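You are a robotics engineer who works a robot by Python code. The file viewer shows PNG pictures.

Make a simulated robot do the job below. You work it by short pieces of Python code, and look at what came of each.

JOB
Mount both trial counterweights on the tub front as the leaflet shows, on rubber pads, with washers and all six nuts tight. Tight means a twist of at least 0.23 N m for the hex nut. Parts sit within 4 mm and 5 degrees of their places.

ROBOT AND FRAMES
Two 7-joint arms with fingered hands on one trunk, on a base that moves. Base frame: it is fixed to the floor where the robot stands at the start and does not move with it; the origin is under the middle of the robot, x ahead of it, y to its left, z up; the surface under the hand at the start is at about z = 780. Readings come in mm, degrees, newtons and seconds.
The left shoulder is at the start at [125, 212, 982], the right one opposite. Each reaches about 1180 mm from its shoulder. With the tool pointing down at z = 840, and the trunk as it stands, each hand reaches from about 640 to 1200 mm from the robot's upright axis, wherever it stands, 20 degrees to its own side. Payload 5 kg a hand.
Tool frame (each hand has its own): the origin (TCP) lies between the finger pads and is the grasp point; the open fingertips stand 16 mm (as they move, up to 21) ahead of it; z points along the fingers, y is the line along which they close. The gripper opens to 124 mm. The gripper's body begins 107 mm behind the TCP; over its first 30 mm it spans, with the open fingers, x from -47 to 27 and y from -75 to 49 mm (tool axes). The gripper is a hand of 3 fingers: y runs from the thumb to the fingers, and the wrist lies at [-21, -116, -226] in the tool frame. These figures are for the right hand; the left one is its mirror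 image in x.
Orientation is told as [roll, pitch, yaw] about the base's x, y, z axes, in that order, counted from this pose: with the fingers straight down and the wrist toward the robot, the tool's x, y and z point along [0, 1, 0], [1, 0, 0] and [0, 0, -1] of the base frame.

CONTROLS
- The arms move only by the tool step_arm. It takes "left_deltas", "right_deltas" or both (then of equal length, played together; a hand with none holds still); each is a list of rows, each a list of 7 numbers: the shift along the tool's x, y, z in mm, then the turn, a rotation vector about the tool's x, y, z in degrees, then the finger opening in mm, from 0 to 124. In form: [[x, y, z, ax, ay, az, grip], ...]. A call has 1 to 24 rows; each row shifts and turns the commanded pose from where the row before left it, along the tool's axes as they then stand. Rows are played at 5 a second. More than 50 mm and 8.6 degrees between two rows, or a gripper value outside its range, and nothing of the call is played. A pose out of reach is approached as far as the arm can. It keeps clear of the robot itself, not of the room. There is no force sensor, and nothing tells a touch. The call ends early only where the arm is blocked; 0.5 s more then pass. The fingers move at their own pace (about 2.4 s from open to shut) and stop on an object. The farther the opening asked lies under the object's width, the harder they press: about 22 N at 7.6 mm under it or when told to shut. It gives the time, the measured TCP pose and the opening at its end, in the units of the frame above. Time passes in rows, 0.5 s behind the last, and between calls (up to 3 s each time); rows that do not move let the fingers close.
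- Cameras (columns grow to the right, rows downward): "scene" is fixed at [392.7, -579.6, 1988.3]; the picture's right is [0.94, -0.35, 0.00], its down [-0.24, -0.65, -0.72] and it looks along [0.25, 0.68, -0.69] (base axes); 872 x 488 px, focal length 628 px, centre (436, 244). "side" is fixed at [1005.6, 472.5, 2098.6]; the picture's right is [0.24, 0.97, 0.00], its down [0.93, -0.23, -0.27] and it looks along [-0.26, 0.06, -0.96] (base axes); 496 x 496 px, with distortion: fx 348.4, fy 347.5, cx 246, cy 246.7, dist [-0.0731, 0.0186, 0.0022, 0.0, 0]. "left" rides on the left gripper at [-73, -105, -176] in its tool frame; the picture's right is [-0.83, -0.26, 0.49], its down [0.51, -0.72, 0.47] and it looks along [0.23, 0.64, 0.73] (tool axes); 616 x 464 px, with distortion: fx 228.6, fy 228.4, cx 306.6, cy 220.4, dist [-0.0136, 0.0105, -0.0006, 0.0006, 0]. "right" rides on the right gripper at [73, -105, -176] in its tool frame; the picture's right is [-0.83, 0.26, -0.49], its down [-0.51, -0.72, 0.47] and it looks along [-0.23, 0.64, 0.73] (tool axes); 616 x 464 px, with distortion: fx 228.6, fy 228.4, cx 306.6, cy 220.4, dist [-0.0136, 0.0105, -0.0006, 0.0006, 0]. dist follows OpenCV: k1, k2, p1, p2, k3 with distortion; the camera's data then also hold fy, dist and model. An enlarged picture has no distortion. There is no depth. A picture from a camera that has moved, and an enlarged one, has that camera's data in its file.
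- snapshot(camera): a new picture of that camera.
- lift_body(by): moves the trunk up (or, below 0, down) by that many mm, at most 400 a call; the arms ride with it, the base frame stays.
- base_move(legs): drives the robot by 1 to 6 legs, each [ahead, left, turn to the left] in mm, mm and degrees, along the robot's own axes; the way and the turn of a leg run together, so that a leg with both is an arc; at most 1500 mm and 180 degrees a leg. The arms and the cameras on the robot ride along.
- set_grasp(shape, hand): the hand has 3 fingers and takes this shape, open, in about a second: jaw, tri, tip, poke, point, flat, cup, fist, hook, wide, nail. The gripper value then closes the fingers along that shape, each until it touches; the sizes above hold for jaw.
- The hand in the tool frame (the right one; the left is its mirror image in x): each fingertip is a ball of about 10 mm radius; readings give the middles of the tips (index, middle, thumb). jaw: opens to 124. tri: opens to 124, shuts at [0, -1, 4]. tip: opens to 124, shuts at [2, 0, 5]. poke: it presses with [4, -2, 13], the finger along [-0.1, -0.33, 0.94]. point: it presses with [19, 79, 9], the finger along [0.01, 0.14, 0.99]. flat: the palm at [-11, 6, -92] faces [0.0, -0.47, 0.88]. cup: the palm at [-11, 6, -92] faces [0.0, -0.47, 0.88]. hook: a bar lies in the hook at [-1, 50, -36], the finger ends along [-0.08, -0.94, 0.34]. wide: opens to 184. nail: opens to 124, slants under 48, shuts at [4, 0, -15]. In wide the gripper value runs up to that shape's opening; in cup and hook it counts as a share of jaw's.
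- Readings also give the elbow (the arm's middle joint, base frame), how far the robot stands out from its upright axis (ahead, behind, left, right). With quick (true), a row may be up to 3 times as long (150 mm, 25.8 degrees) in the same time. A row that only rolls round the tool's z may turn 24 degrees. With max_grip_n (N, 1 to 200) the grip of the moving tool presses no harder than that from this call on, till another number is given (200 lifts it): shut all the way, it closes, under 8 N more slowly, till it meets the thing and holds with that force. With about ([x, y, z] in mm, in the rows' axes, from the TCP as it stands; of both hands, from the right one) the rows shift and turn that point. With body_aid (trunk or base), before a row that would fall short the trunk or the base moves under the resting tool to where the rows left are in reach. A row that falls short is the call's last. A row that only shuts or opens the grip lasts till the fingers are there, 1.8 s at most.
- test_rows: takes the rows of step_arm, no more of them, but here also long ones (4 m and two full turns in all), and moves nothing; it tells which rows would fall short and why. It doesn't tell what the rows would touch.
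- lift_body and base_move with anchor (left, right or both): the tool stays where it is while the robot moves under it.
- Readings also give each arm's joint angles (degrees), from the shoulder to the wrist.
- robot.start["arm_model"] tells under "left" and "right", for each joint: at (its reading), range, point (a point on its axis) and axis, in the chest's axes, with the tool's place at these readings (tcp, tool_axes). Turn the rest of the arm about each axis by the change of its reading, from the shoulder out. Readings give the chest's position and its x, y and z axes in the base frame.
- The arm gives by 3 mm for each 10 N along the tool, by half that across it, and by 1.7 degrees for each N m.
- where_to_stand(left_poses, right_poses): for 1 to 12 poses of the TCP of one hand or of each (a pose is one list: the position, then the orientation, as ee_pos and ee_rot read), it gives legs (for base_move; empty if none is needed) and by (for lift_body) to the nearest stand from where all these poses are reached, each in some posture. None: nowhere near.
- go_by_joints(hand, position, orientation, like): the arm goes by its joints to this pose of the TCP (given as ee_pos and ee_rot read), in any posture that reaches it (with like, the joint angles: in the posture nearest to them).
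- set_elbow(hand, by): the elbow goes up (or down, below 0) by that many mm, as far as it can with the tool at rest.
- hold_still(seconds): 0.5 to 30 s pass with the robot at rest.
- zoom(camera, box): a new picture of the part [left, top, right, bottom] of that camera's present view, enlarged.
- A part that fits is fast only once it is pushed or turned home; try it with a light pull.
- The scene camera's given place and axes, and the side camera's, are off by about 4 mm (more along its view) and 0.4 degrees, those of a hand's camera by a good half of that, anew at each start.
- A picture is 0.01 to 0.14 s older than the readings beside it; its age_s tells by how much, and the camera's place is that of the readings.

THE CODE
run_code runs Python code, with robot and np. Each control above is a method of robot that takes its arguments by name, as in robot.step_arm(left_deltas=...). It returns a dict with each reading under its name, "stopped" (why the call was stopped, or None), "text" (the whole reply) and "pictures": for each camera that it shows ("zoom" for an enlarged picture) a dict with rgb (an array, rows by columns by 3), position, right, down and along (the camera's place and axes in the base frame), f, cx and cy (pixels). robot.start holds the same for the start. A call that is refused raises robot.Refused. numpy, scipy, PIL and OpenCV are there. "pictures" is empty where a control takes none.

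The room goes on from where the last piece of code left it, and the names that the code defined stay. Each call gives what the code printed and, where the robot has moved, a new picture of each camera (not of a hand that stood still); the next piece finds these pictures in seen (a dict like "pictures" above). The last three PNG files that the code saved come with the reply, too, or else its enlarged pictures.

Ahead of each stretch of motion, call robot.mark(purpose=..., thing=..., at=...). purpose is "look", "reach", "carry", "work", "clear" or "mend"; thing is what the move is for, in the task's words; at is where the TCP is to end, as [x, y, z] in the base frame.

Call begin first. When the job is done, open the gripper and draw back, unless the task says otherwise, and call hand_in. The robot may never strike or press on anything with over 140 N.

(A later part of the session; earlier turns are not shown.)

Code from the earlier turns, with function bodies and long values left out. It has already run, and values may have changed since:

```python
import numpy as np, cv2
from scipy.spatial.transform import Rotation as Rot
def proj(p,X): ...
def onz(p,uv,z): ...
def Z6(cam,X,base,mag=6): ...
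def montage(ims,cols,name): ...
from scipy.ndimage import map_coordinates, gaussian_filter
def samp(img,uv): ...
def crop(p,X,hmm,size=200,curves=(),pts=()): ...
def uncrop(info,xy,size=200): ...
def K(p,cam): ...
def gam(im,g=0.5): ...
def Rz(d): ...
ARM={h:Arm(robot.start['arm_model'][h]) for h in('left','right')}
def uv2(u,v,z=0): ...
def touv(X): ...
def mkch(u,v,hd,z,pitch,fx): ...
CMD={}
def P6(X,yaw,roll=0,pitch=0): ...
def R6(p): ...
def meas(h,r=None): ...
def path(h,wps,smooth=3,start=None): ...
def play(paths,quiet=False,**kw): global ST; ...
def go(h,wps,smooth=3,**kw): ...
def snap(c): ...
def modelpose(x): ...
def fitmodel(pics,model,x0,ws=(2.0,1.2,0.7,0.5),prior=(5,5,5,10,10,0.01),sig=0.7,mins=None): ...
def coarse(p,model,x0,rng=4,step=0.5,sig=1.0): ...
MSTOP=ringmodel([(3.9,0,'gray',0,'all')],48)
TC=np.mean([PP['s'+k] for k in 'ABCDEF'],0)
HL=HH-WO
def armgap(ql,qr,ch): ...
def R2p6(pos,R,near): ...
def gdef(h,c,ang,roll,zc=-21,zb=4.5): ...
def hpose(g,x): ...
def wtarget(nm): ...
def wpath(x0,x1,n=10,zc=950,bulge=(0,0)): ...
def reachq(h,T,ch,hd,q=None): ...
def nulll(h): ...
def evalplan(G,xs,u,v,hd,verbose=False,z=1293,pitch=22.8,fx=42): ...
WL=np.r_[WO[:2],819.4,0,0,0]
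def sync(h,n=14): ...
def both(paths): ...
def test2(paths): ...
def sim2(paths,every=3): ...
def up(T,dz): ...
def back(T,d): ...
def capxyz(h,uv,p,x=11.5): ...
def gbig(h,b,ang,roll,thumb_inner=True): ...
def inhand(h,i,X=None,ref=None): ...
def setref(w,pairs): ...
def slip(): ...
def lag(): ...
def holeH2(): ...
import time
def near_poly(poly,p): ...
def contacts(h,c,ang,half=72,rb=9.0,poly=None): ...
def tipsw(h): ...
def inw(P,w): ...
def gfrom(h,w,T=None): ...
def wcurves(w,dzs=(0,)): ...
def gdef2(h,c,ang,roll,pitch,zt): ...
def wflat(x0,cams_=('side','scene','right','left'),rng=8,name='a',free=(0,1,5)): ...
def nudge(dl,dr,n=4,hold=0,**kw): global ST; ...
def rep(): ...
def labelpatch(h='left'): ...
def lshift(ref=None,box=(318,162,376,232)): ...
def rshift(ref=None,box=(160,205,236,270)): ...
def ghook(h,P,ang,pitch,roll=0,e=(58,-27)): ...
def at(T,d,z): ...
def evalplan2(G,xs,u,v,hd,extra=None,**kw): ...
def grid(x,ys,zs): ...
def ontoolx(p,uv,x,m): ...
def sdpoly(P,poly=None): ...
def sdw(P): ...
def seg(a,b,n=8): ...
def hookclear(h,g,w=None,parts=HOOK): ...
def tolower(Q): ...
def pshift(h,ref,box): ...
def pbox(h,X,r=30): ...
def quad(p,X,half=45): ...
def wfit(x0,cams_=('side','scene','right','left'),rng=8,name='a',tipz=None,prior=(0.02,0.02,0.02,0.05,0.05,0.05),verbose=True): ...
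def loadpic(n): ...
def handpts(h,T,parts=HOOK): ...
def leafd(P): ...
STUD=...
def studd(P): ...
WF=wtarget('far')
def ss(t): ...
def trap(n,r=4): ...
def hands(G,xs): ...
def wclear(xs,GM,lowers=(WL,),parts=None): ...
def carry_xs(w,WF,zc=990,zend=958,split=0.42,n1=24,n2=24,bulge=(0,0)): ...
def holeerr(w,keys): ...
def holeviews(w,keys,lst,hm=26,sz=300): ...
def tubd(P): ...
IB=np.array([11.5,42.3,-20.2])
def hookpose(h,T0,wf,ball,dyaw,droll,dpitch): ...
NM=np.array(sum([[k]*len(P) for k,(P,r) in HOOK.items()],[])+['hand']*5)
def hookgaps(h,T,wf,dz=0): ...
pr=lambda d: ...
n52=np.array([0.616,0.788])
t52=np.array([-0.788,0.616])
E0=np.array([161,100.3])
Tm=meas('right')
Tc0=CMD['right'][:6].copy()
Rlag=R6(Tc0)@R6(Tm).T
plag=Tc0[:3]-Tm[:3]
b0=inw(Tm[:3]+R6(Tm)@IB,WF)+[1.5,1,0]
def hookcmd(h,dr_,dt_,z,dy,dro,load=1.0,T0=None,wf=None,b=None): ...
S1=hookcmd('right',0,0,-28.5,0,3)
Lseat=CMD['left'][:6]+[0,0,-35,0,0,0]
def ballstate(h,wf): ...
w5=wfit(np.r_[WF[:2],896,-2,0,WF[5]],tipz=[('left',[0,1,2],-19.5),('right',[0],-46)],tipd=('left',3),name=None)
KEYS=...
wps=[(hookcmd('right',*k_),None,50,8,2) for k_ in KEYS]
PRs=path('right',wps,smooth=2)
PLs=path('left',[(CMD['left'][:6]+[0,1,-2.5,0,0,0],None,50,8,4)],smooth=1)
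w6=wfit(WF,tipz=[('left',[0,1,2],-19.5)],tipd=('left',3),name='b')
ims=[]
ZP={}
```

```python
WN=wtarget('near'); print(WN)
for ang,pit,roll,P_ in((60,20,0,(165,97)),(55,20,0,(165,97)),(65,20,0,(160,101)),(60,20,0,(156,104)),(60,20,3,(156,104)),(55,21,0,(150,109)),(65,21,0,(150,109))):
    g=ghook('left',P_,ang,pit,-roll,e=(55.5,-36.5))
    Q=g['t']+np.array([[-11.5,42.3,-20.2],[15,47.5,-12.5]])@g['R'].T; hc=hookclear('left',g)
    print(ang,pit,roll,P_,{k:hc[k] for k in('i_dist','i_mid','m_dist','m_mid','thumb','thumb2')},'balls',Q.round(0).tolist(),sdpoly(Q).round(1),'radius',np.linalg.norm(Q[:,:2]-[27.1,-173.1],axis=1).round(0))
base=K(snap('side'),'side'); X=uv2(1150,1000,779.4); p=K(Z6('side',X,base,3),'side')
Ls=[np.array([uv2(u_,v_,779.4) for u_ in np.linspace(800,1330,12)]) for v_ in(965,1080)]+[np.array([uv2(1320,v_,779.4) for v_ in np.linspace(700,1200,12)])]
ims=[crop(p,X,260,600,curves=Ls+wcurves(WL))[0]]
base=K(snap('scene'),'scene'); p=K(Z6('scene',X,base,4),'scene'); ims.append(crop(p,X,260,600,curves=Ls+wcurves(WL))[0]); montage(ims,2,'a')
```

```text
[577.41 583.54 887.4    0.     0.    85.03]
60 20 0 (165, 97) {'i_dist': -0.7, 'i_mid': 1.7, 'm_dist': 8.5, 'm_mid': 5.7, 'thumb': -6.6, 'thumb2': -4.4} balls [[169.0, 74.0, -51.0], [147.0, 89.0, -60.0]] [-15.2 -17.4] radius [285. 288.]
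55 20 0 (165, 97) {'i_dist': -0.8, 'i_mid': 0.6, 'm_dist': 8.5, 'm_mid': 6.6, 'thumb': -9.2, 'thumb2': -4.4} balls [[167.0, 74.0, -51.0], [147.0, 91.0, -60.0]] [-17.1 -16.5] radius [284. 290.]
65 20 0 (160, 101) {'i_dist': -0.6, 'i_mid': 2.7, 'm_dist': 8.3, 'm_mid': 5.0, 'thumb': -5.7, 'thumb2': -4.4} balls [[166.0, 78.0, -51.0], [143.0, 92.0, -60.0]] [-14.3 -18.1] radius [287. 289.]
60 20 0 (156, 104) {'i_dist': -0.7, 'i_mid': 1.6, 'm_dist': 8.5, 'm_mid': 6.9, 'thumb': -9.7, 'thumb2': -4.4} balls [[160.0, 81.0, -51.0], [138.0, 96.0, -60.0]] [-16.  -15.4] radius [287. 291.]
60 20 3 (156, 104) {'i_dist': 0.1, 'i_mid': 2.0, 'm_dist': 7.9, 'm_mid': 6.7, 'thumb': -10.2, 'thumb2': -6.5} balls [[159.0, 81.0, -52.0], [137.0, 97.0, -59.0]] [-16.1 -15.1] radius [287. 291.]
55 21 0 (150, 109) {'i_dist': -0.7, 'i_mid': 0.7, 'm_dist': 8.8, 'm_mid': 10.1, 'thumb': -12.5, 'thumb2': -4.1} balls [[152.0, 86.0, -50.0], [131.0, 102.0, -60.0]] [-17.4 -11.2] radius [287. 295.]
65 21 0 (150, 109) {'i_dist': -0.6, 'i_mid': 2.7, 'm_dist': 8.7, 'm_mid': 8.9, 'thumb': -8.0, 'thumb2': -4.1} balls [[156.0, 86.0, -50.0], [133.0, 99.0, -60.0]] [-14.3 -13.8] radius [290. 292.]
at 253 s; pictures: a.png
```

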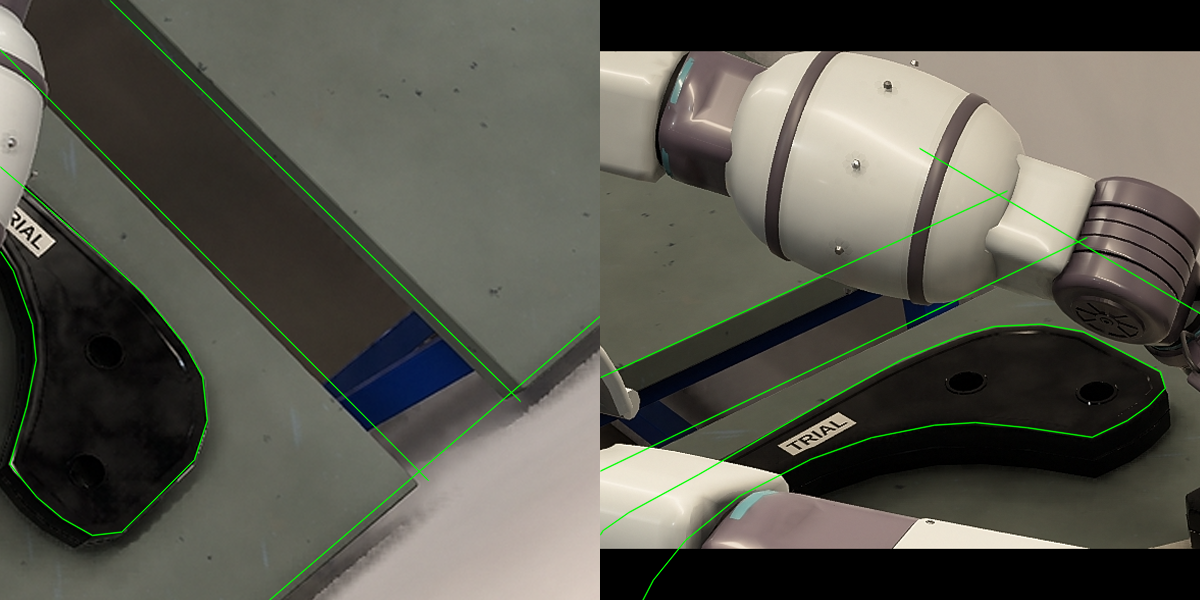

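```python
base=K(snap('side'),'side'); p=K(Z6('side',uv2(1130,1020,779.4),base,3.5),'side'); img=gaussian_filter(p['rgb'][...,1].astype(float)-p['rgb'][...,0]*0.9,1.0)
for lo,hi in((940,985),(1060,1110)):
    o=[]
    for u_ in(980,1040,1100,1160,1200):
        vs=np.arange(lo,hi,0.5); val=samp(img,proj(p,np.array([uv2(u_,v_,779.4) for v_ in vs]))); g=np.abs(np.gradient(val)); o.append((u_,vs[g.argmax()]))
    print(o)
for ang,pit,roll,P_ in((68,20,0,(168,95)),(70,21,0,(165,97)),(65,24,0,(168,95)),(62,24,2,(170,93.5)),(75,21,0,(160,101)),(75,21,0,(165,97))):
    g=ghook('left',P_,ang,pit,roll,e=(55,-35.5))
    Q=g['t']+np.array([[-11.5,42.3,-20.2],[15,47.5,-12.5]])@g['R'].T; hc=hookclear('left',g)
    print(ang,pit,roll,P_,{k:hc[k] for k in('i_dist','i_mid','m_dist','m_mid','thumb','thumb2')},'balls',Q.round(0).tolist(),sdpoly(Q).round(1),'radius',np.linalg.norm(Q[:,:2]-[27.1,-173.1],axis=1).round(0))
GH2=ghook('left',(167,96),67,22,0,e=(55,-35.5))
wp=np.array([565,1200,819.4,0,0,33.]); print(touv(wp[:2]))
xsn=wpath(wp,WN,4,zc=985)
t0_=time.time(); out=[]
for ar in(-75,15,105):
    G_={'left':GH2,'right':gdef('right',np.array([-236,-124.]),ar,0,zc=-21)}
    for u in(270,330):
      for v in(450,550,650,750):
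        for hd in(10,25,40,55):
            e=evalplan(G_,xsn,u,v,hd)[:2]; out.append((e,ar,u,v,hd))
for o in sorted(out,key=lambda o:-o[0][0])[:16]: print(o)
print(time.time()-t0_)
```

```text
[(980, np.float64(958.5)), (1040, np.float64(958.0)), (1100, np.float64(957.5)), (1160, np.float64(957.5)), (1200, np.float64(957.0))]
[(980, np.float64(1072.0)), (1040, np.float64(1093.0)), (1100, np.float64(1072.0)), (1160, np.float64(1071.5)), (1200, np.float64(1071.5))]
68 20 0 (168, 95) {'i_dist': -1.1, 'i_mid': 3.3, 'm_dist': 7.6, 'm_mid': 4.5, 'thumb': 0.3, 'thumb2': -3.2} balls [[175.0, 73.0, -50.0], [152.0, 85.0, -59.0]] [ -9.7 -17.5] radius [288. 287.]
70 21 0 (165, 97) {'i_dist': -1.2, 'i_mid': 3.4, 'm_dist': 7.6, 'm_mid': 3.9, 'thumb': 0.7, 'thumb2': -2.8} balls [[173.0, 76.0, -50.0], [149.0, 87.0, -59.0]] [-10.8 -18.3] radius [288. 287.]
65 24 0 (168, 95) {'i_dist': -1.5, 'i_mid': 2.6, 'm_dist': 7.8, 'm_mid': 5.3, 'thumb': 1.2, 'thumb2': -1.8} balls [[174.0, 73.0, -49.0], [151.0, 85.0, -58.0]] [-11.5 -18.3] radius [286. 286.]
62 24 2 (170, 93.5) {'i_dist': -2.0, 'i_mid': 2.0, 'm_dist': 8.2, 'm_mid': 6.2, 'thumb': 0.4, 'thumb2': -1.0} balls [[175.0, 71.0, -48.0], [153.0, 84.0, -58.0]] [-11.4 -17.8] radius [285. 286.]
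75 21 0 (160, 101) {'i_dist': -1.0, 'i_mid': 4.3, 'm_dist': 7.5, 'm_mid': 3.7, 'thumb': 1.4, 'thumb2': -2.5} balls [[170.0, 80.0, -50.0], [145.0, 89.0, -59.0]] [-10.2 -18.7] radius [291. 288.]
75 21 0 (165, 97) {'i_dist': -1.0, 'i_mid': 4.2, 'm_dist': 7.5, 'm_mid': 2.9, 'thumb': 3.1, 'thumb2': -1.6} balls [[175.0, 76.0, -50.0], [150.0, 85.0, -59.0]] [ -8.8 -18.8] radius [290. 286.]
[1002.72  868.2 ]
((-8, 0), -75, 270, 750, 40)
((-17, 0), -75, 270, 650, 55)
((-17, 0), 15, 270, 650, 55)
((-17, 0), 105, 270, 650, 55)
((-18, 0), -75, 330, 450, 25)
((-19, 0), -75, 270, 550, 55)
((-19, 0), -75, 270, 750, 55)
((-19, 0), 15, 270, 550, 55)
((-19, 0), 15, 270, 750, 55)
((-19, 0), 105, 270, 550, 55)
((-19, 0), 105, 270, 750, 55)
((-22, 0), -75, 330, 550, 25)
((-22, 0), -75, 330, 650, 25)
((-22, 0), -75, 330, 750, 55)
((-23, 0), 15, 270, 450, 40)
((-24, 0), -75, 270, 450, 40)
21.820942401885986
at 253 s; pictures: 1432_zoom.png
```

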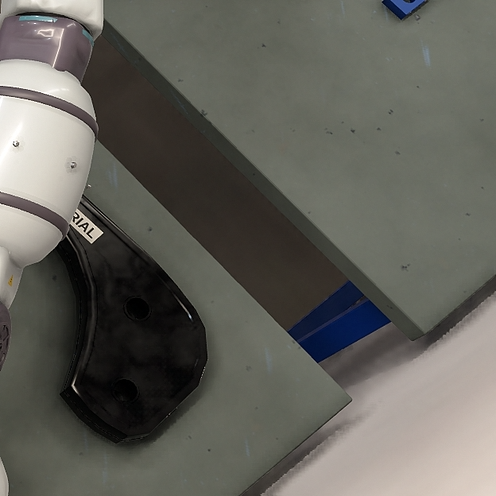

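```python
def margin(h,T,ch,hd,q=None,n=6):
    if q is None: q,ep=reachq(h,T,ch,hd)
    for _ in range(n): q,ep,er,pts=ARM[h].ik(T[:3],R6(T),q,ch,it=12,null=nulll(h),gain=0.6)
    if ep>2 or er>1: return -round(ep+er),q
    m=np.minimum(q-ARM[h].rng[:,0],ARM[h].rng[:,1]-q); m[3]=min((ARM[h].rng[3,1]-q[3])*2,q[3]-20)
    return round(m.min()),q
t0_=time.time()
def table(h,T,us,vs,hds):
    for u in us:
        print(' u',u,'  hd',hds)
        for v in vs: print('   v',v,[margin(h,T,mkch(u,v,hd,1295,22.7,42),hd,n=3)[0] for hd in hds])
print('left hook pick'); table('left',hpose(GH2,wp),(300,),(450,600,750,900,1050),(-5,10,25,40,55))
print('left hook place'); table('left',hpose(GH2,up(WN,40)),(150,300),(100,250,400,550),(10,25,40,55))
print(time.time()-t0_)
```

```text
left hook pick
 u 300   hd (-5, 10, 25, 40, 55)
   v 450 [54, 44, 38, 19, -19]
   v 600 [46, 37, 33, 31, 2]
   v 750 [36, 29, 27, 28, 2]
   v 900 [28, 24, 24, 14, -89]
   v 1050 [23, 22, 19, -22, -129]
left hook place
 u 150   hd (10, 25, 40, 55)
   v 100 [0, 0, 4, 9]
   v 250 [-68, -34, -34, 0]
   v 400 [-77, -78, -72, -25]
   v 550 [-120, -80, -68, -49]
 u 300   hd (10, 25, 40, 55)
   v 100 [-22, -26, -32, 0]
   v 250 [-60, -69, -72, -70]
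   v 400 [-111, -117, -117, -71]
   v 550 [-114, -113, -108, -107]
5.925026893615723
at 253 s; pictures: none, as the robot has not moved
```

```python
t0_=time.time()
for ang in(30,45):
    g=ghook('left',(180,86),ang,22,8,e=(55,-35.5)); print('left hook place ang',ang); table('left',hpose(g,up(WN,40)),(150,250),(150,300,450),(24,40,55))
ch=mkch(220,300,40,1295,22.7,42); print(margin('left',hpose(g,up(WN,40)),ch,40))
print('flipped')
for v in(150,300,450,600):
    row=[]
    for hd in(10,24,40,55):
        ch=mkch(230,v,hd,1295,22.7,42); m_,q=margin('left',hpose(ghook('left',(180,86),-20,22,0),up(WN,40)),ch,hd,n=1); q=q+[0,0,0,0,-180,0,-180]; q[5]*=-1
        for a_ in(0,20,40,55,67): m_,q=margin('left',hpose(ghook('left',(167,96),a_,22,0),up(WN,40)),ch,hd,q=q,n=2)
        row.append(m_)
    print(v,row,q.round(0))
for ar in(-75,15):
    g=gdef('right',np.array([-236,-124.]),ar,0,zc=-21)
    print('right pinch place',ar); table('right',hpose(g,up(WN,40)),(150,250),(150,300,450,600),(10,24,40,55))
    print('right pinch pick',ar); table('right',hpose(g,wp),(250,),(300,450,600,750),(10,24,40,55))
print(time.time()-t0_)
```

```text
left hook place ang 30
 u 150   hd (24, 40, 55)
   v 150 [21, 20, 21]
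   v 300 [11, 15, 19]
   v 450 [2, 7, 13]
 u 250   hd (24, 40, 55)
   v 150 [17, 18, 20]
   v 300 [3, 7, 12]
   v 450 [-29, 0, 4]
left hook place ang 45
 u 150   hd (24, 40, 55)
   v 150 [11, 15, 18]
   v 300 [1, 5, 10]
   v 450 [-30, 0, 4]
 u 250   hd (24, 40, 55)
   v 150 [5, 9, 13]
   v 300 [-29, -29, 2]
   v 450 [-67, -62, -23]
(0, array([  83.67,   25.06,  -78.89,  112.89,   54.92, -111.95,  171.9 ]))
flipped
150 [23, 21, 23, 24] [ 109.   20. -104.  100.  -97.   91.   -2.]
300 [23, 25, 25, 25] [ 110.    6. -105.   99.  -93.   90.   10.]
450 [27, 27, 26, 14] [ 106.   -9. -103.   92.  -92.   93.   19.]
600 [28, 27, 13, -6] [  92.  -23.  -93.   80. -104.  105.   21.]
right pinch place -75
 u 150   hd (10, 24, 40, 55)
   v 150 [25, 23, 16, 3]
   v 300 [36, 29, 15, 7]
   v 450 [51, 40, 30, 24]
   v 600 [63, 57, 35, 18]
 u 250   hd (10, 24, 40, 55)
   v 150 [19, 7, -38, -72]
   v 300 [16, 3, -38, -74]
   v 450 [28, 16, 8, 6]
   v 600 [51, 42, 25, 9]
right pinch pick -75
 u 250   hd (10, 24, 40, 55)
   v 300 [-111, -72, 7, 0]
   v 450 [-60, 6, 0, -34]
   v 600 [10, 2, -33, -34]
   v 750 [10, 5, 1, -28]
right pinch place 15
 u 150   hd (10, 24, 40, 55)
   v 150 [57, 58, 44, 33]
   v 300 [60, 59, 54, 35]
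   v 450 [50, 46, 38, 28]
   v 600 [42, 38, 28, 26]
 u 250   hd (10, 24, 40, 55)
   v 150 [46, 31, 17, 7]
   v 300 [53, 40, 28, 23]
   v 450 [51, 47, 37, 18]
   v 600 [43, 36, 29, 16]
right pinch pick 15
 u 250   hd (10, 24, 40, 55)
   v 300 [1, 14, 30, 29]
   v 450 [19, 32, 31, 29]
   v 600 [37, 38, 34, 20]
   v 750 [46, 33, 19, 8]
11.81418228149414
at 253 s; pictures: none, as the robot has not moved
```

```python
GH2=ghook('left',(168,95),62,23,2,e=(55,-35.0)); print(hookclear('left',GH2))
GP2=gdef('right',np.array([-236,-124.]),15,0,zc=-21); GP2c=gdef('right',np.array([-236,-124.]),-2,0,zc=-21)
def both_m(Gs,x,u,v,hd):
    ch=mkch(u,v,hd,1295,22.7,42); o={h:margin(h,hpose(Gs[h],x),ch,hd,n=3) for h in Gs}
    return o['left'][0],o['right'][0],round(armgap(o['left'][1],o['right'][1],ch)[0])
t0_=time.time(); Gs={'left':GH2,'right':GP2}
print('place')
for u in(80,140,200):
    for v in(-50,50,150,250): print(u,v,[(hd,)+both_m(Gs,up(WN,70),u,v,hd) for hd in(40,50,60,70)])
print('pick')
for u,v in((317,439),(260,439),(260,520),(317,520)): print(u,v,[(hd,)+both_m(Gs,wp,u,v,hd) for hd in(30,40,48)])
print(time.time()-t0_)
```

```text
{'i_dist': -2.4, 'i_mid': 1.6, 'i_nail': 13.2, 'm_dist': 7.7, 'm_mid': 6.0, 'm_nail': 21.6, 'thumb': -0.6, 'thumb2': -0.9, 'palm': 15.5, 'i_prox': 14.2, 'm_prox': 8.1}
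place
80 -50 [(40, 19, 60, 280), (50, 19, 57, 280), (60, 18, 47, 279), (70, 18, 40, 279)]
80 50 [(40, 16, 61, 282), (50, 17, 52, 281), (60, 18, 44, 280), (70, 16, 39, 280)]
80 150 [(40, 7, 62, 283), (50, 11, 53, 283), (60, 16, 45, 282), (70, 12, 31, 281)]
80 250 [(40, 0, 56, 285), (50, 4, 50, 284), (60, 9, 36, 283), (70, 5, 23, 282)]
140 -50 [(40, 18, 50, 281), (50, 19, 40, 280), (60, 19, 31, 280), (70, 19, 23, 279)]
140 50 [(40, 11, 44, 283), (50, 15, 35, 282), (60, 18, 27, 281), (70, 18, 22, 281)]
140 150 [(40, 2, 44, 285), (50, 5, 36, 284), (60, 10, 30, 283), (70, 15, 26, 282)]
140 250 [(40, -33, 50, 313), (50, 0, 43, 285), (60, 2, 31, 284), (70, 7, 18, 283)]
200 -50 [(40, 18, 34, 281), (50, 18, 24, 281), (60, 19, 15, 281), (70, 19, 7, 280)]
200 50 [(40, 7, 27, 283), (50, 10, 18, 283), (60, 14, 11, 282), (70, 18, 6, 281)]
200 150 [(40, 0, 27, 285), (50, 0, 20, 285), (60, 4, 15, 284), (70, 8, 12, 283)]
200 250 [(40, -33, 33, 320), (50, -32, 28, 315), (60, 0, 24, 285), (70, 1, 13, 285)]
pick
317 439 [(30, 39, 27, 189), (40, 28, 25, 149), (48, 16, 23, 111)]
260 439 [(30, 21, 32, 134), (40, -4, 30, 71), (48, -21, 29, 66)]
260 520 [(30, 29, 33, 191), (40, 14, 32, 140), (48, -6, 31, 91)]
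317 520 [(30, 39, 28, 233), (40, 35, 26, 205), (48, 25, 24, 168)]
8.086003303527832
at 253 s; pictures: none, as the robot has not moved
```

```python
def rot2(a): return Rz(a)[:2,:2]
COR=np.array([-155,-56.]); PC0=np.array([165,-55.]); nP=np.array([np.cos(np.radians(110)),np.sin(np.radians(110))])
def pushpose(phi,gap=0,z=807):
    c=COR+rot2(phi)@(PC0-nP*(12+gap)-COR); yaw=24+phi*0.6
    R=R6(P6([0,0,0],yaw)); tip=R@[16,14,0]
    return P6(np.r_[WL[:2]+c-tip[:2],z],yaw)
L0=CMD['left'][:6].copy(); R0c=CMD['right'][:6].copy()
La=L0+[1,2,0,0,0,17]; La[3:5]*=0.3; Lb=np.r_[La[:2],948,0,0,La[5]]
P0=pushpose(0,14); print(P0,pushpose(33))
PLs=path('left',[(La,104,50,8,5),(Lb,104,22),(up(P0,135),0,24),(up(P0,45),0,22),(P0,0,15)],smooth=3)
do=np.r_[modelpose(WF)[:2,:2]@n52,0,0,0,0]
Ra=R0c+5*do+[0,0,4,0,0,0]; Rb=Ra+[0,0,55,0,0,0]; Rc=Ra+[-25,18,112,0,0,0]; Rd=P6([650,600,990],10)
PRs=path('right',[(Ra,124,3),(Rb,124,18),(Rc,124,24),(Rd,124,30,6)],smooth=3)
print(len(PLs),len(PRs),PLs[:,6].round(0))
for T in PRs[:14]:
    g=hookgaps('right',T[:6],WF); P,r=handpts('right',T[:6]); print(T[:3].round(0),round(min(g['iW'],g['mW'],g['tW']),1),round(g['leaf'],1),round((studd(P)-r).min(),1),end=' | ')
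test2({'left':PLs,'right':PRs}); sim2({'left':PLs,'right':PRs},4)
```

```text
[ 755.53 1028.79  807.      0.      0.     24.  ] [ 711.3 1219.2  807.     0.     0.    43.8]
29 25 [  0.   7.  21.  42.  62.  83.  97. 104. 104. 104. 100.  92.  81.  69.  58.  46.  35.  23.  12.   4.   0.   0.   0.   0.   0.   0.   0.   0.   0.]
[986. 461. 842.] 4.7 14.5 69.3 | [987. 460. 843.] 5.0 14.1 70.0 | [988. 460. 844.] 5.6 13.3 71.4 | [989. 458. 845.] 6.8 12.1 73.5 | [990. 458. 850.] 5.4 9.8 78.0 | [990. 457. 860.] 3.5 6.4 83.3 | [990. 457. 874.] 3.5 2.7 83.3 | [990. 457. 888.] 3.5 1.4 83.3 | [987. 459. 903.] 4.4 6.8 80.1 | [982. 463. 920.] 18.8 18.3 74.4 | [973. 469. 939.] 35.1 30.8 70.6 | [959. 477. 953.] 48.6 49.2 65.6 | [939. 486. 961.] 56.8 73.1 59.5 | [913. 496. 964.] 60.0 102.3 53.0 | right hand would fall short: row 18, 19, 20, 21, 22, 23, 24 (row 18: joint 4 at its end (1 is at the shoulder); short by 27.0 mm and 5.0 degrees; the last pose is in reach with the trunk moved by -400.0 mm; with body_aid the robot looks for a place from which the rows are in reach)
left fingertips at the last pose, as now bent (base frame): [[806.0, 1047.0, 802.0], [784.0, 1058.0, 802.0], [729.0, 999.0, 803.0]]
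right fingertips at the last pose, as now bent (base frame): [[689.0, 620.0, 1010.0], [698.0, 595.0, 1002.0], [697.0, 672.0, 1041.0]]
0 L [ 106.   -1. -104.   78.   57.  -52.   57.] R [ 81.  81. -78.  85.  77. -86.  99.] 277 ('cam', 'wrist') [1222, 1239] 
4 L [ 105.   -2. -104.   78.   51.  -58.   69.] R [ 82.  82. -78.  85.  77. -87.  98.] 263 ('cam', 'wrist') [1220, 1241] 
8 L [ 107.   -2. -102.   81.   50.  -64.   76.] R [ 85.  84. -75.  88.  77. -92.  98.] 251 ('cam', 'wrist') [1238, 1255] 
12 L [ 110.    3. -101.   84.   53.  -64.   73.] R [ 88.  88. -73. 100.  77. -95. 102.] 245 ('cam', 'wrist') [1260, 1275] 
16 L [ 110.   11. -101.   87.   54.  -59.   66.] R [ 86.  94. -74. 125.  66. -87. 106.] 220 ('cam', 'cam') [1262, 1297] 
20 L [ 109.   16. -102.   86.   55.  -54.   61.] R [ 85.  94. -76. 144.  51. -87. 107.] 244 ('cam', 'cam') [1254, 1297] 
24 L [ 104.   15. -104.   83.   50.  -50.   62.] R [  26.   57.   -2.  144.   37. -115.   74.] 233 ('cam', 'cam') [1213, 1030] SHORT
28 L [ 101.   14. -106.   80.   47.  -48.   63.] R [  26.   57.   -2.  144.   37. -115.   74.] 253 ('cam', 'hand') [1186, 1030] SHORT
at 253 s; pictures: scene, side
```

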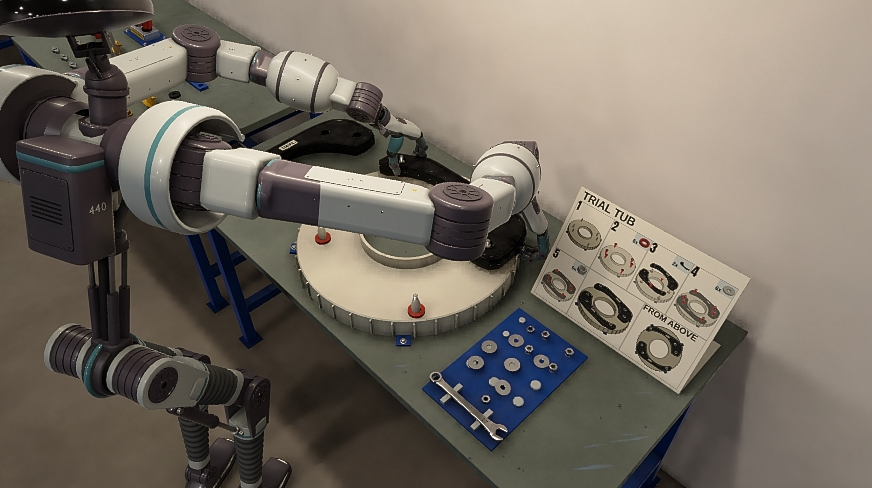

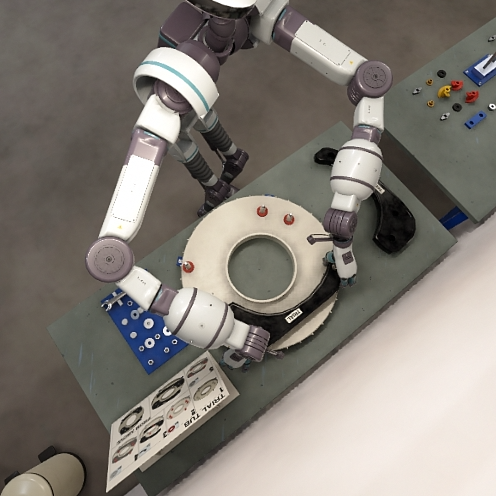

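```python
bb=inw(R0c[:3]+R6(R0c)@IB,WF)
def hk(dr_,dz,dp,dy=0): return hookpose('right',R0c,WF,bb+np.r_[dr_*n52,dz],dy,0,dp)
Rc=hk(-12,115,-20); Rd=P6([790,660,985],5)
PRs=path('right',[(hk(3.5,5,-1),124,3),(hk(3.5,30,-12),124,12,5),(hk(3,62,-20),124,16,5),(Rc,124,24),(Rd,124,28,6)],smooth=3)
for T in PRs[:17]:
    g=hookgaps('right',T[:6],WF); P,r=handpts('right',T[:6]); print(T[:3].round(0),round(min(g['iW'],g['mW']),1),round(g['tW'],1),round(g['leaf'],1),round(min(g['iT'],g['mT']),1),round((studd(P)-r).min(),1),end=' | ')
print(len(PRs)); test2({'left':PLs,'right':PRs}); sim2({'left':PLs,'right':PRs},7)
```

```text
[986. 461. 842.] 4.7 11.4 14.5 0.6 69.3 | [987. 460. 843.] 4.8 12.1 14.0 1.4 70.0 | [988. 459. 844.] 5.3 13.5 12.9 3.3 71.3 | [988. 458. 848.] 5.9 15.3 11.0 7.8 72.3 | [989. 457. 852.] 2.9 17.6 8.8 10.7 72.6 | [988. 457. 857.] 3.2 21.2 7.6 16.3 72.5 | [988. 456. 865.] 3.7 28.3 8.2 25.4 74.6 | [988. 455. 876.] 4.1 37.0 11.6 37.6 77.1 | [987. 455. 890.] 5.2 46.6 18.8 52.8 83.3 | [984. 457. 906.] 20.4 56.9 28.1 69.0 81.9 | [981. 461. 924.] 38.0 67.7 37.7 86.1 81.5 | [972. 470. 937.] 50.9 74.1 52.7 98.9 78.5 | [958. 484. 946.] 59.1 79.1 72.0 107.1 73.3 | [940. 503. 950.] 62.8 83.5 97.5 110.8 59.9 | [921. 523. 955.] 66.6 89.8 124.7 114.6 57.4 | [902. 542. 959.] 70.7 96.2 153.1 118.7 61.9 | [884. 562. 963.] 74.9 102.8 182.5 122.9 69.4 | 23
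every row is in reach
left fingertips at the last pose, as now bent (base frame): [[806.0, 1047.0, 802.0], [784.0, 1058.0, 802.0], [729.0, 999.0, 803.0]]
right fingertips at the last pose, as now bent (base frame): [[830.0, 676.0, 1005.0], [837.0, 650.0, 997.0], [843.0, 727.0, 1036.0]]
0 L [ 106.   -1. -104.   78.   57.  -52.   57.] R [ 81.  81. -78.  85.  77. -86.  99.] 277 ('cam', 'wrist') [1222, 1239] 
7 L [ 106.   -2. -103.   80.   49.  -64.   77.] R [ 84.  82. -79.  94.  61. -94. 106.] 184 ('cam', 'wrist') [1227, 1245] 
14 L [ 110.    7. -101.   86.   53.  -61.   70.] R [ 88.  85. -76. 113.  56. -98. 105.] 186 ('cam', 'wrist') [1261, 1265] 
21 L [ 108.   16. -103.   85.   54.  -53.   61.] R [ 88.  82. -76. 134.  44. -90.  98.] 169 ('cam', 'cam') [1244, 1255] 
28 L [ 101.   14. -106.   80.   47.  -48.   63.] R [ 88.  82. -76. 134.  44. -89.  97.] 221 ('cam', 'cam') [1186, 1254]
at 253 s; pictures: scene, side
```

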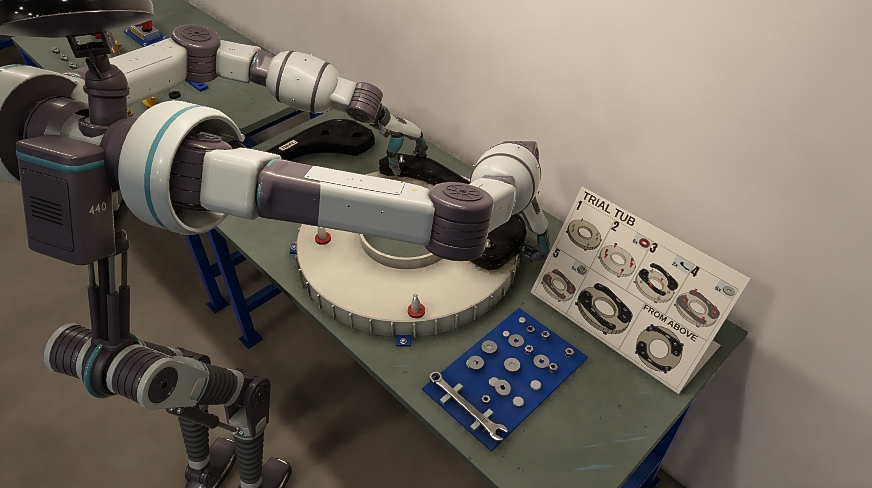

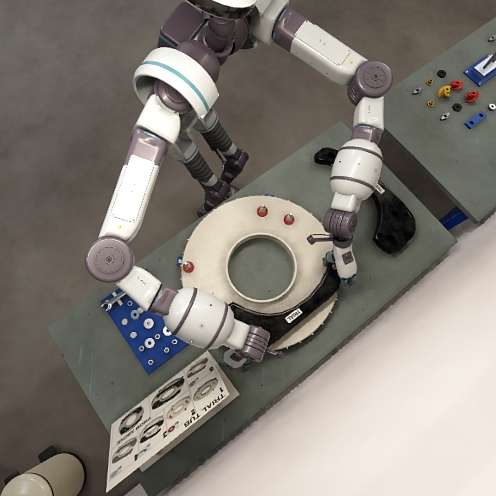

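```python
PLs=path('left',[(La,104,50,8,5),(Lb,104,26),(up(P0,130),4,32),(up(P0,40),4,30),(P0,4,20)],smooth=3)
PLs[1:10,6]=104; PLs[10:,6]=4; print(len(PLs))
robot.mark(purpose='clear',thing='first counterweight',at=[float(v) for v in Rd[:3]])
play({'left':PLs[:25],'right':PRs})
print(CMD['left'],P0)
wl=wflat(WL,name='a')
```

```text
23
t 258.8 left at [ 756.4  1028.7   805.2    -0.04    0.09   24.1 ] err [ 0.87 -0.09 -1.8  -0.04  0.09  0.1 ] grip 54.5 tips [[-8.6, 69.2, 5.2], [15.3, 12.0, 5.0], [0.4, -34.1, 3.7]] q [95.6, 14.5, -98.1, 78.5, 44.3, -51.0, 58.1] elbow [230.8, 1105.6, 1151.8]
t 258.8 right at [792.   659.   985.1   -0.1   -0.01   4.9 ] err [ 2.   -1.    0.1  -0.1  -0.01 -0.1 ] grip 40.0 tips [[12.0, 41.9, -20.0], [-15.6, 45.9, -12.0], [62.2, 59.4, -51.7]] q [88.4, 81.5, -77.0, 133.6, 43.5, -89.1, 97.2] elbow [719.9, 190.0, 1257.1]
[ 755.53 1028.79  807.      0.      0.     24.      4.  ] [ 755.53 1028.79  807.      0.      0.     24.  ]
weight [ 588.91 1129.65  819.4     0.      0.     -1.  ] [('side', 2, 0.1), ('side', 3, 0.0), ('scene', 2, 0.1), ('left', 2, 1.2)]
at 265 s; pictures: scene, right, left, side, a.png
```

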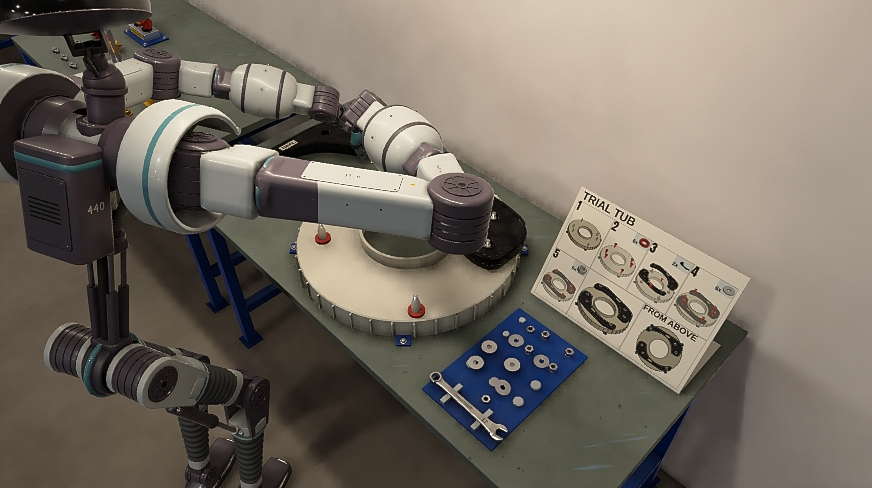

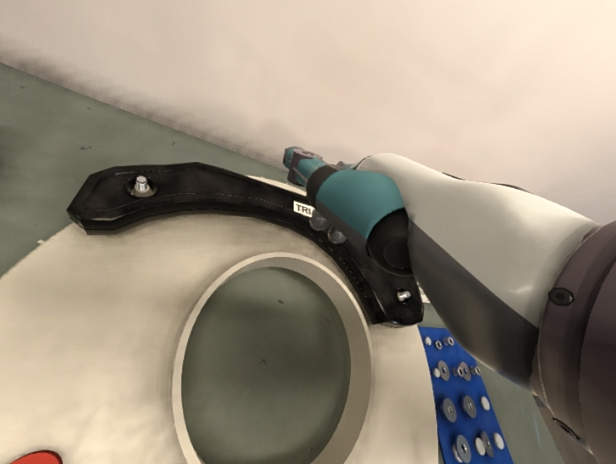

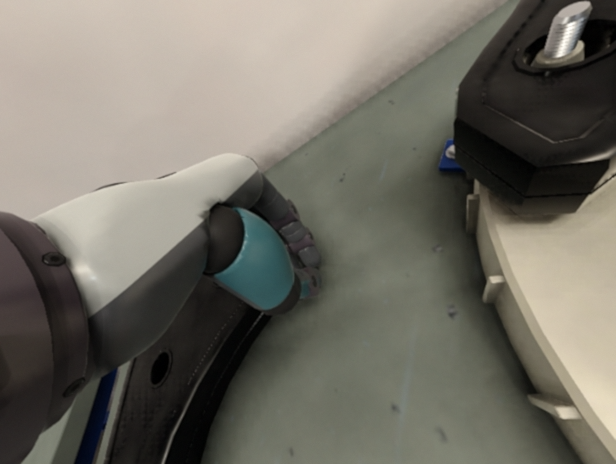

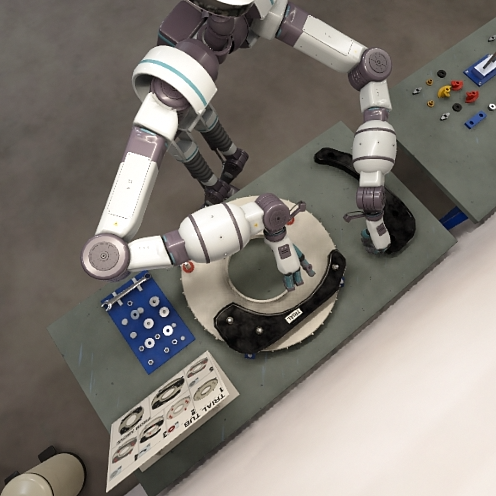

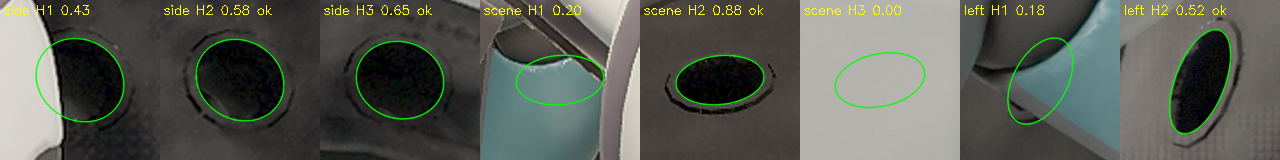

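```python
ST=robot.hold_still(seconds=0.5); print(ST['left_fingertips'])
assert ST['left_fingertips'][0][1]<20
WL0=WL.copy(); WL=wl.copy(); WL[:2]=WL0[:2]+[0,-2]
robot.mark(purpose='work',thing='second counterweight',at=[float(v) for v in pushpose(26)[:3]])
PLs=path('left',[(pushpose(0,0),4,6)]+[(pushpose(a),4,12) for a in(6.5,13,19.5,26)],smooth=3); print(len(PLs))
play({'left':PLs})
def predw(phi): return np.r_[WL[:2]+COR+rot2(phi)@(-COR),819.4,0,0,phi]
print(predw(25))
base=K(snap('side'),'side'); X=predw(25)[:3]; p=K(Z6('side',X,base,2.5),'side'); p=dict(p,rgb=gam(p['rgb'],0.6))
EDGE=[np.array([uv2(u_,957.5,779.4) for u_ in np.linspace(700,1320,12)])]
im,inf=crop(p,X,330,800,curves=wcurves(predw(25))+EDGE); montage([im],1,'a')
```

```text
[[-8.3, 9.7, 4.0], [15.9, 10.5, 3.6], [-0.1, -12.1, 3.0]]
22
t 269.8 left at [ 730.7  1178.2   806.5     0.06   -0.08   38.7 ] err [ 2.56 -3.93 -0.5   0.06 -0.08 -0.9 ] grip 4.8 tips [[-8.9, 11.7, 4.7], [15.6, 11.8, 4.7], [0.2, -12.4, 3.3]] q [96.9, 18.9, -96.2, 69.9, 47.0, -50.7, 59.7] elbow [201.3, 1123.7, 1158.2]
[ 549.73 1186.8   819.4     0.      0.     25.  ]
at 270 s; pictures: scene, left, side, a.png
```

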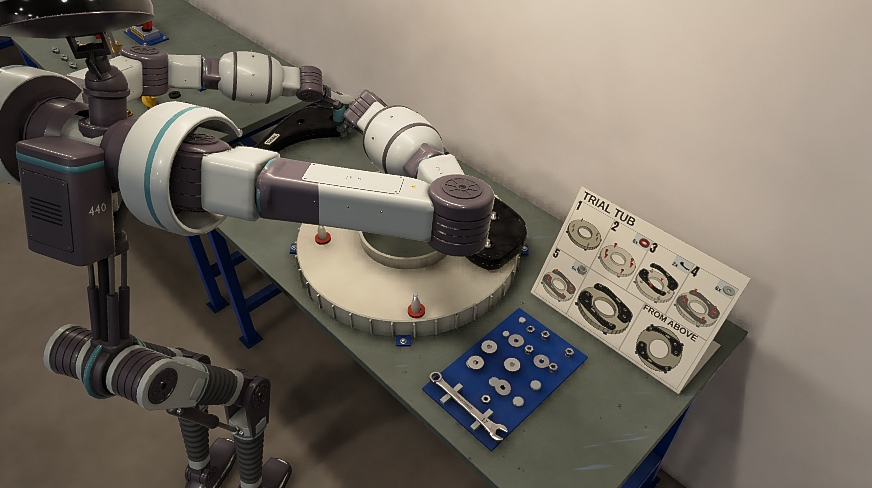

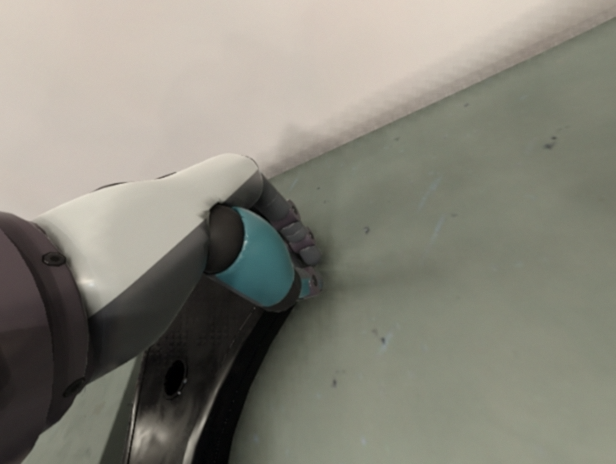

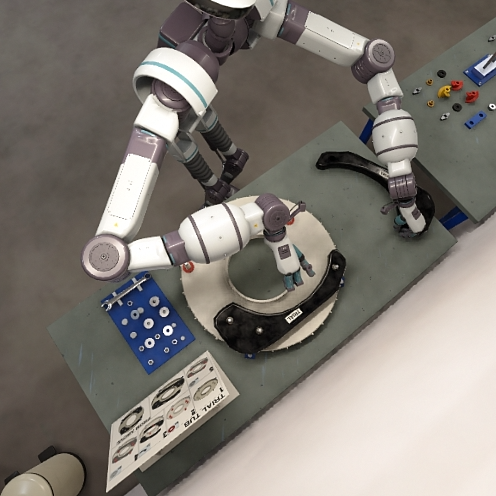

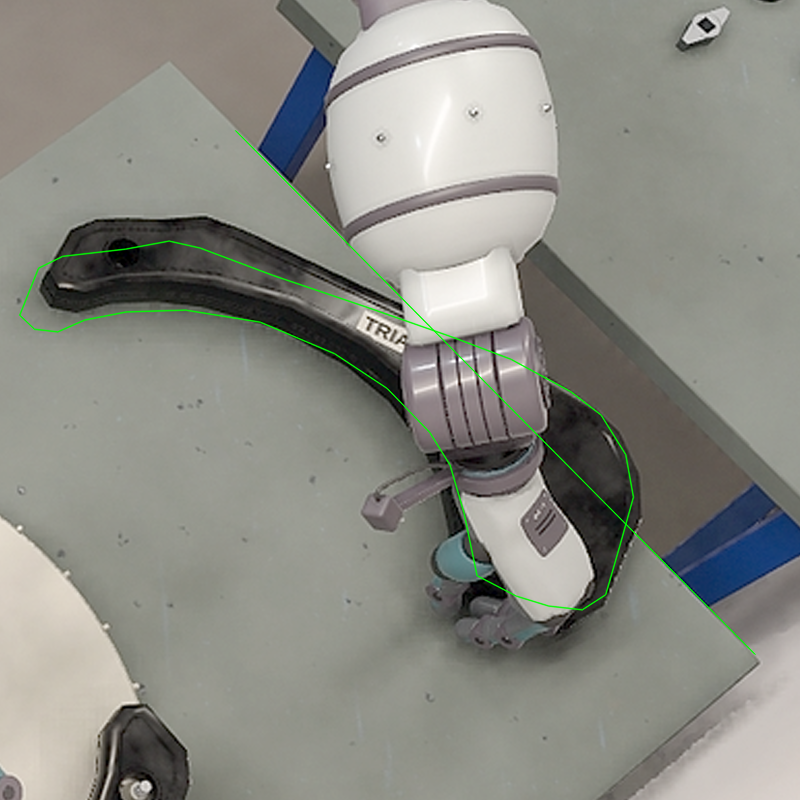

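```python
h3=onz(p,uncrop(inf,(122,253),800),819.4)[0]; print(h3)
x0=np.r_[h3[:2]-rot2(20)@HL[2][:2],819.4,0,0,20.]
wp=wflat(x0,rng=14,name='b'); wp=wfit(wp,prior=(0.02,0.02,9,9,9,0.05),name='a')
def tablegap(h,g,w):
    P,r=handpts(h,hpose(g,w)); v=np.array([touv(q[:2])[1] for q in P])
    d1=np.hypot(np.maximum(v-957.5,0),np.maximum(P[:,2]-779.4,0))-r; d2=np.hypot(np.maximum(1085-v,0),np.maximum(P[:,2]-780,0))-r
    return round(d1.min(),1),NM[d1.argmin()],round(d2.min(),1),NM[d2.argmin()]
def outw(g,d,dz=0,ang=55): return dict(g,t=g['t']+np.r_[d*np.cos(np.radians(ang)),d*np.sin(np.radians(ang)),dz])
print('centroid v',touv(wp[:2]),tablegap('left',GH2,wp))
c2=np.linalg.solve(np.eye(2)-rot2(wp[5]+1),wp[:2]-rot2(wp[5]+1)@wl[:2]); print('turned about',inw(np.r_[c2,819.4],wp))
for dphi in(2,4,6,8):
    x=wp.copy(); x[:2]=c2+rot2(dphi)@(wp[:2]-c2); x[5]+=dphi; print(dphi,touv(x[:2]),tablegap('left',outw(GH2,0,-3),x),tablegap('left',outw(GH2,33,-3),x))
```

```text
[ 364.6  1006.09  819.4 ]
weight [ 550.06 1202.55  819.4     0.      0.     18.42] [('side', 3, 0.1), ('scene', 1, 0.3), ('scene', 2, 0.2), ('left', 2, 1.8)]
weight [ 550.56 1202.29  819.4    -0.     -0.     18.4 ] [('sideH3', 0.4), ('sceneH2', 0.5), ('sceneL', 1.9), ('sceneL', 1.6), ('sceneL', 2.4), ('sceneL', 2.3), ('leftH2', 2.2)] [] holes [[708.8, 1254.3, 819.4], [602.9, 1271.3, 819.4], [364.9, 1007.8, 819.4]]
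centroid v [990.45 876.15] (np.float64(-10.5), np.str_('i_mid'), np.float64(83.9), np.str_('m_prox'))
turned about [-230.25  -79.86   -0.  ]
2 [988.3  884.38] (np.float64(-10.0), np.str_('i_dist'), np.float64(69.1), np.str_('m_prox')) (np.float64(1.8), np.str_('i_nail'), np.float64(43.4), np.str_('m_prox'))
4 [985.86 892.53] (np.float64(-7.0), np.str_('i_dist'), np.float64(54.7), np.str_('m_prox')) (np.float64(16.6), np.str_('i_nail'), np.float64(28.5), np.str_('m_prox'))
6 [983.15 900.59] (np.float64(4.0), np.str_('i_nail'), np.float64(40.7), np.str_('m_prox')) (np.float64(31.2), np.str_('i_nail'), np.float64(14.0), np.str_('m_prox'))
8 [980.15 908.55] (np.float64(17.8), np.str_('i_nail'), np.float64(27.0), np.str_('m_prox')) (np.float64(45.6), np.str_('i_nail'), np.float64(0.5), np.str_('m_prox'))
at 270 s; pictures: b.png, a.png
```

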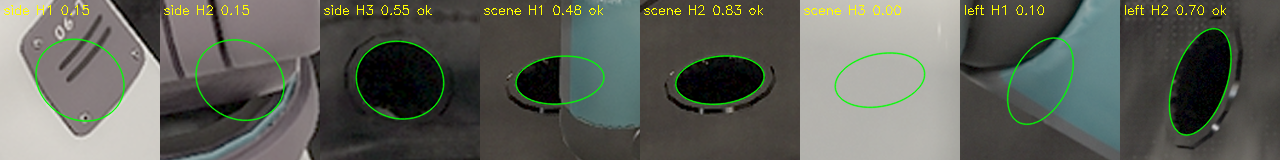

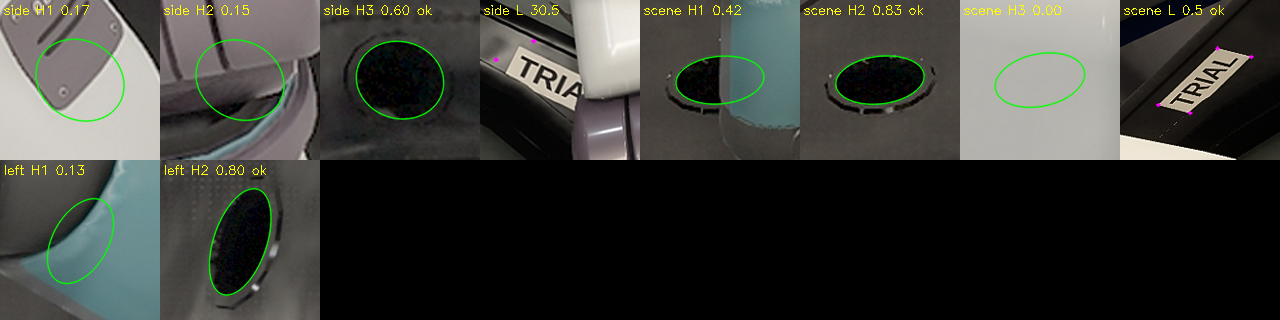

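```python
L0=CMD['left'][:6].copy(); m0=meas('left')
def pusharc(a): 
    T=L0.copy(); T[:2]+=c2+rot2(a)@(m0[:2]-c2)-m0[:2]; T[5]+=a*0.8; return T
robot.mark(purpose='work',thing='second counterweight',at=[float(v) for v in pusharc(6.4)[:3]])
go('left',[(pusharc(3.2),4,9),(pusharc(6.4),4,8)],smooth=2)
x=wp.copy(); x[:2]=c2+rot2(6.4)@(wp[:2]-c2); x[5]+=6.4
wp=wflat(x,rng=9,name='b'); print('centroid v',touv(wp[:2]),tablegap('left',outw(GH2,0,-3),wp),tablegap('left',outw(GH2,33,-3),wp))
```

```text
t 271.8 left at [ 713.7  1220.3   806.8     0.07   -0.21   44.4 ] err [ 1.75 -2.67 -0.2   0.07 -0.21 -0.32] grip 4.4 tips [[-8.9, 11.7, 4.7], [15.3, 11.1, 4.4], [0.2, -12.4, 3.3]] q [96.8, 20.1, -96.1, 67.5, 46.6, -51.3, 62.2] elbow [195.0, 1130.1, 1158.4]
weight [ 530.47 1222.59  819.4    -0.     -0.     24.85] [('side', 3, 0.2), ('scene', 1, 0.1), ('scene', 2, 0.1), ('left', 2, 2.5)]
centroid v [980.31 902.84] (np.float64(7.6), np.str_('i_nail'), np.float64(37.1), np.str_('m_prox')) (np.float64(34.9), np.str_('i_nail'), np.float64(10.4), np.str_('m_prox'))
at 272 s; pictures: scene, left, side, b.png
```

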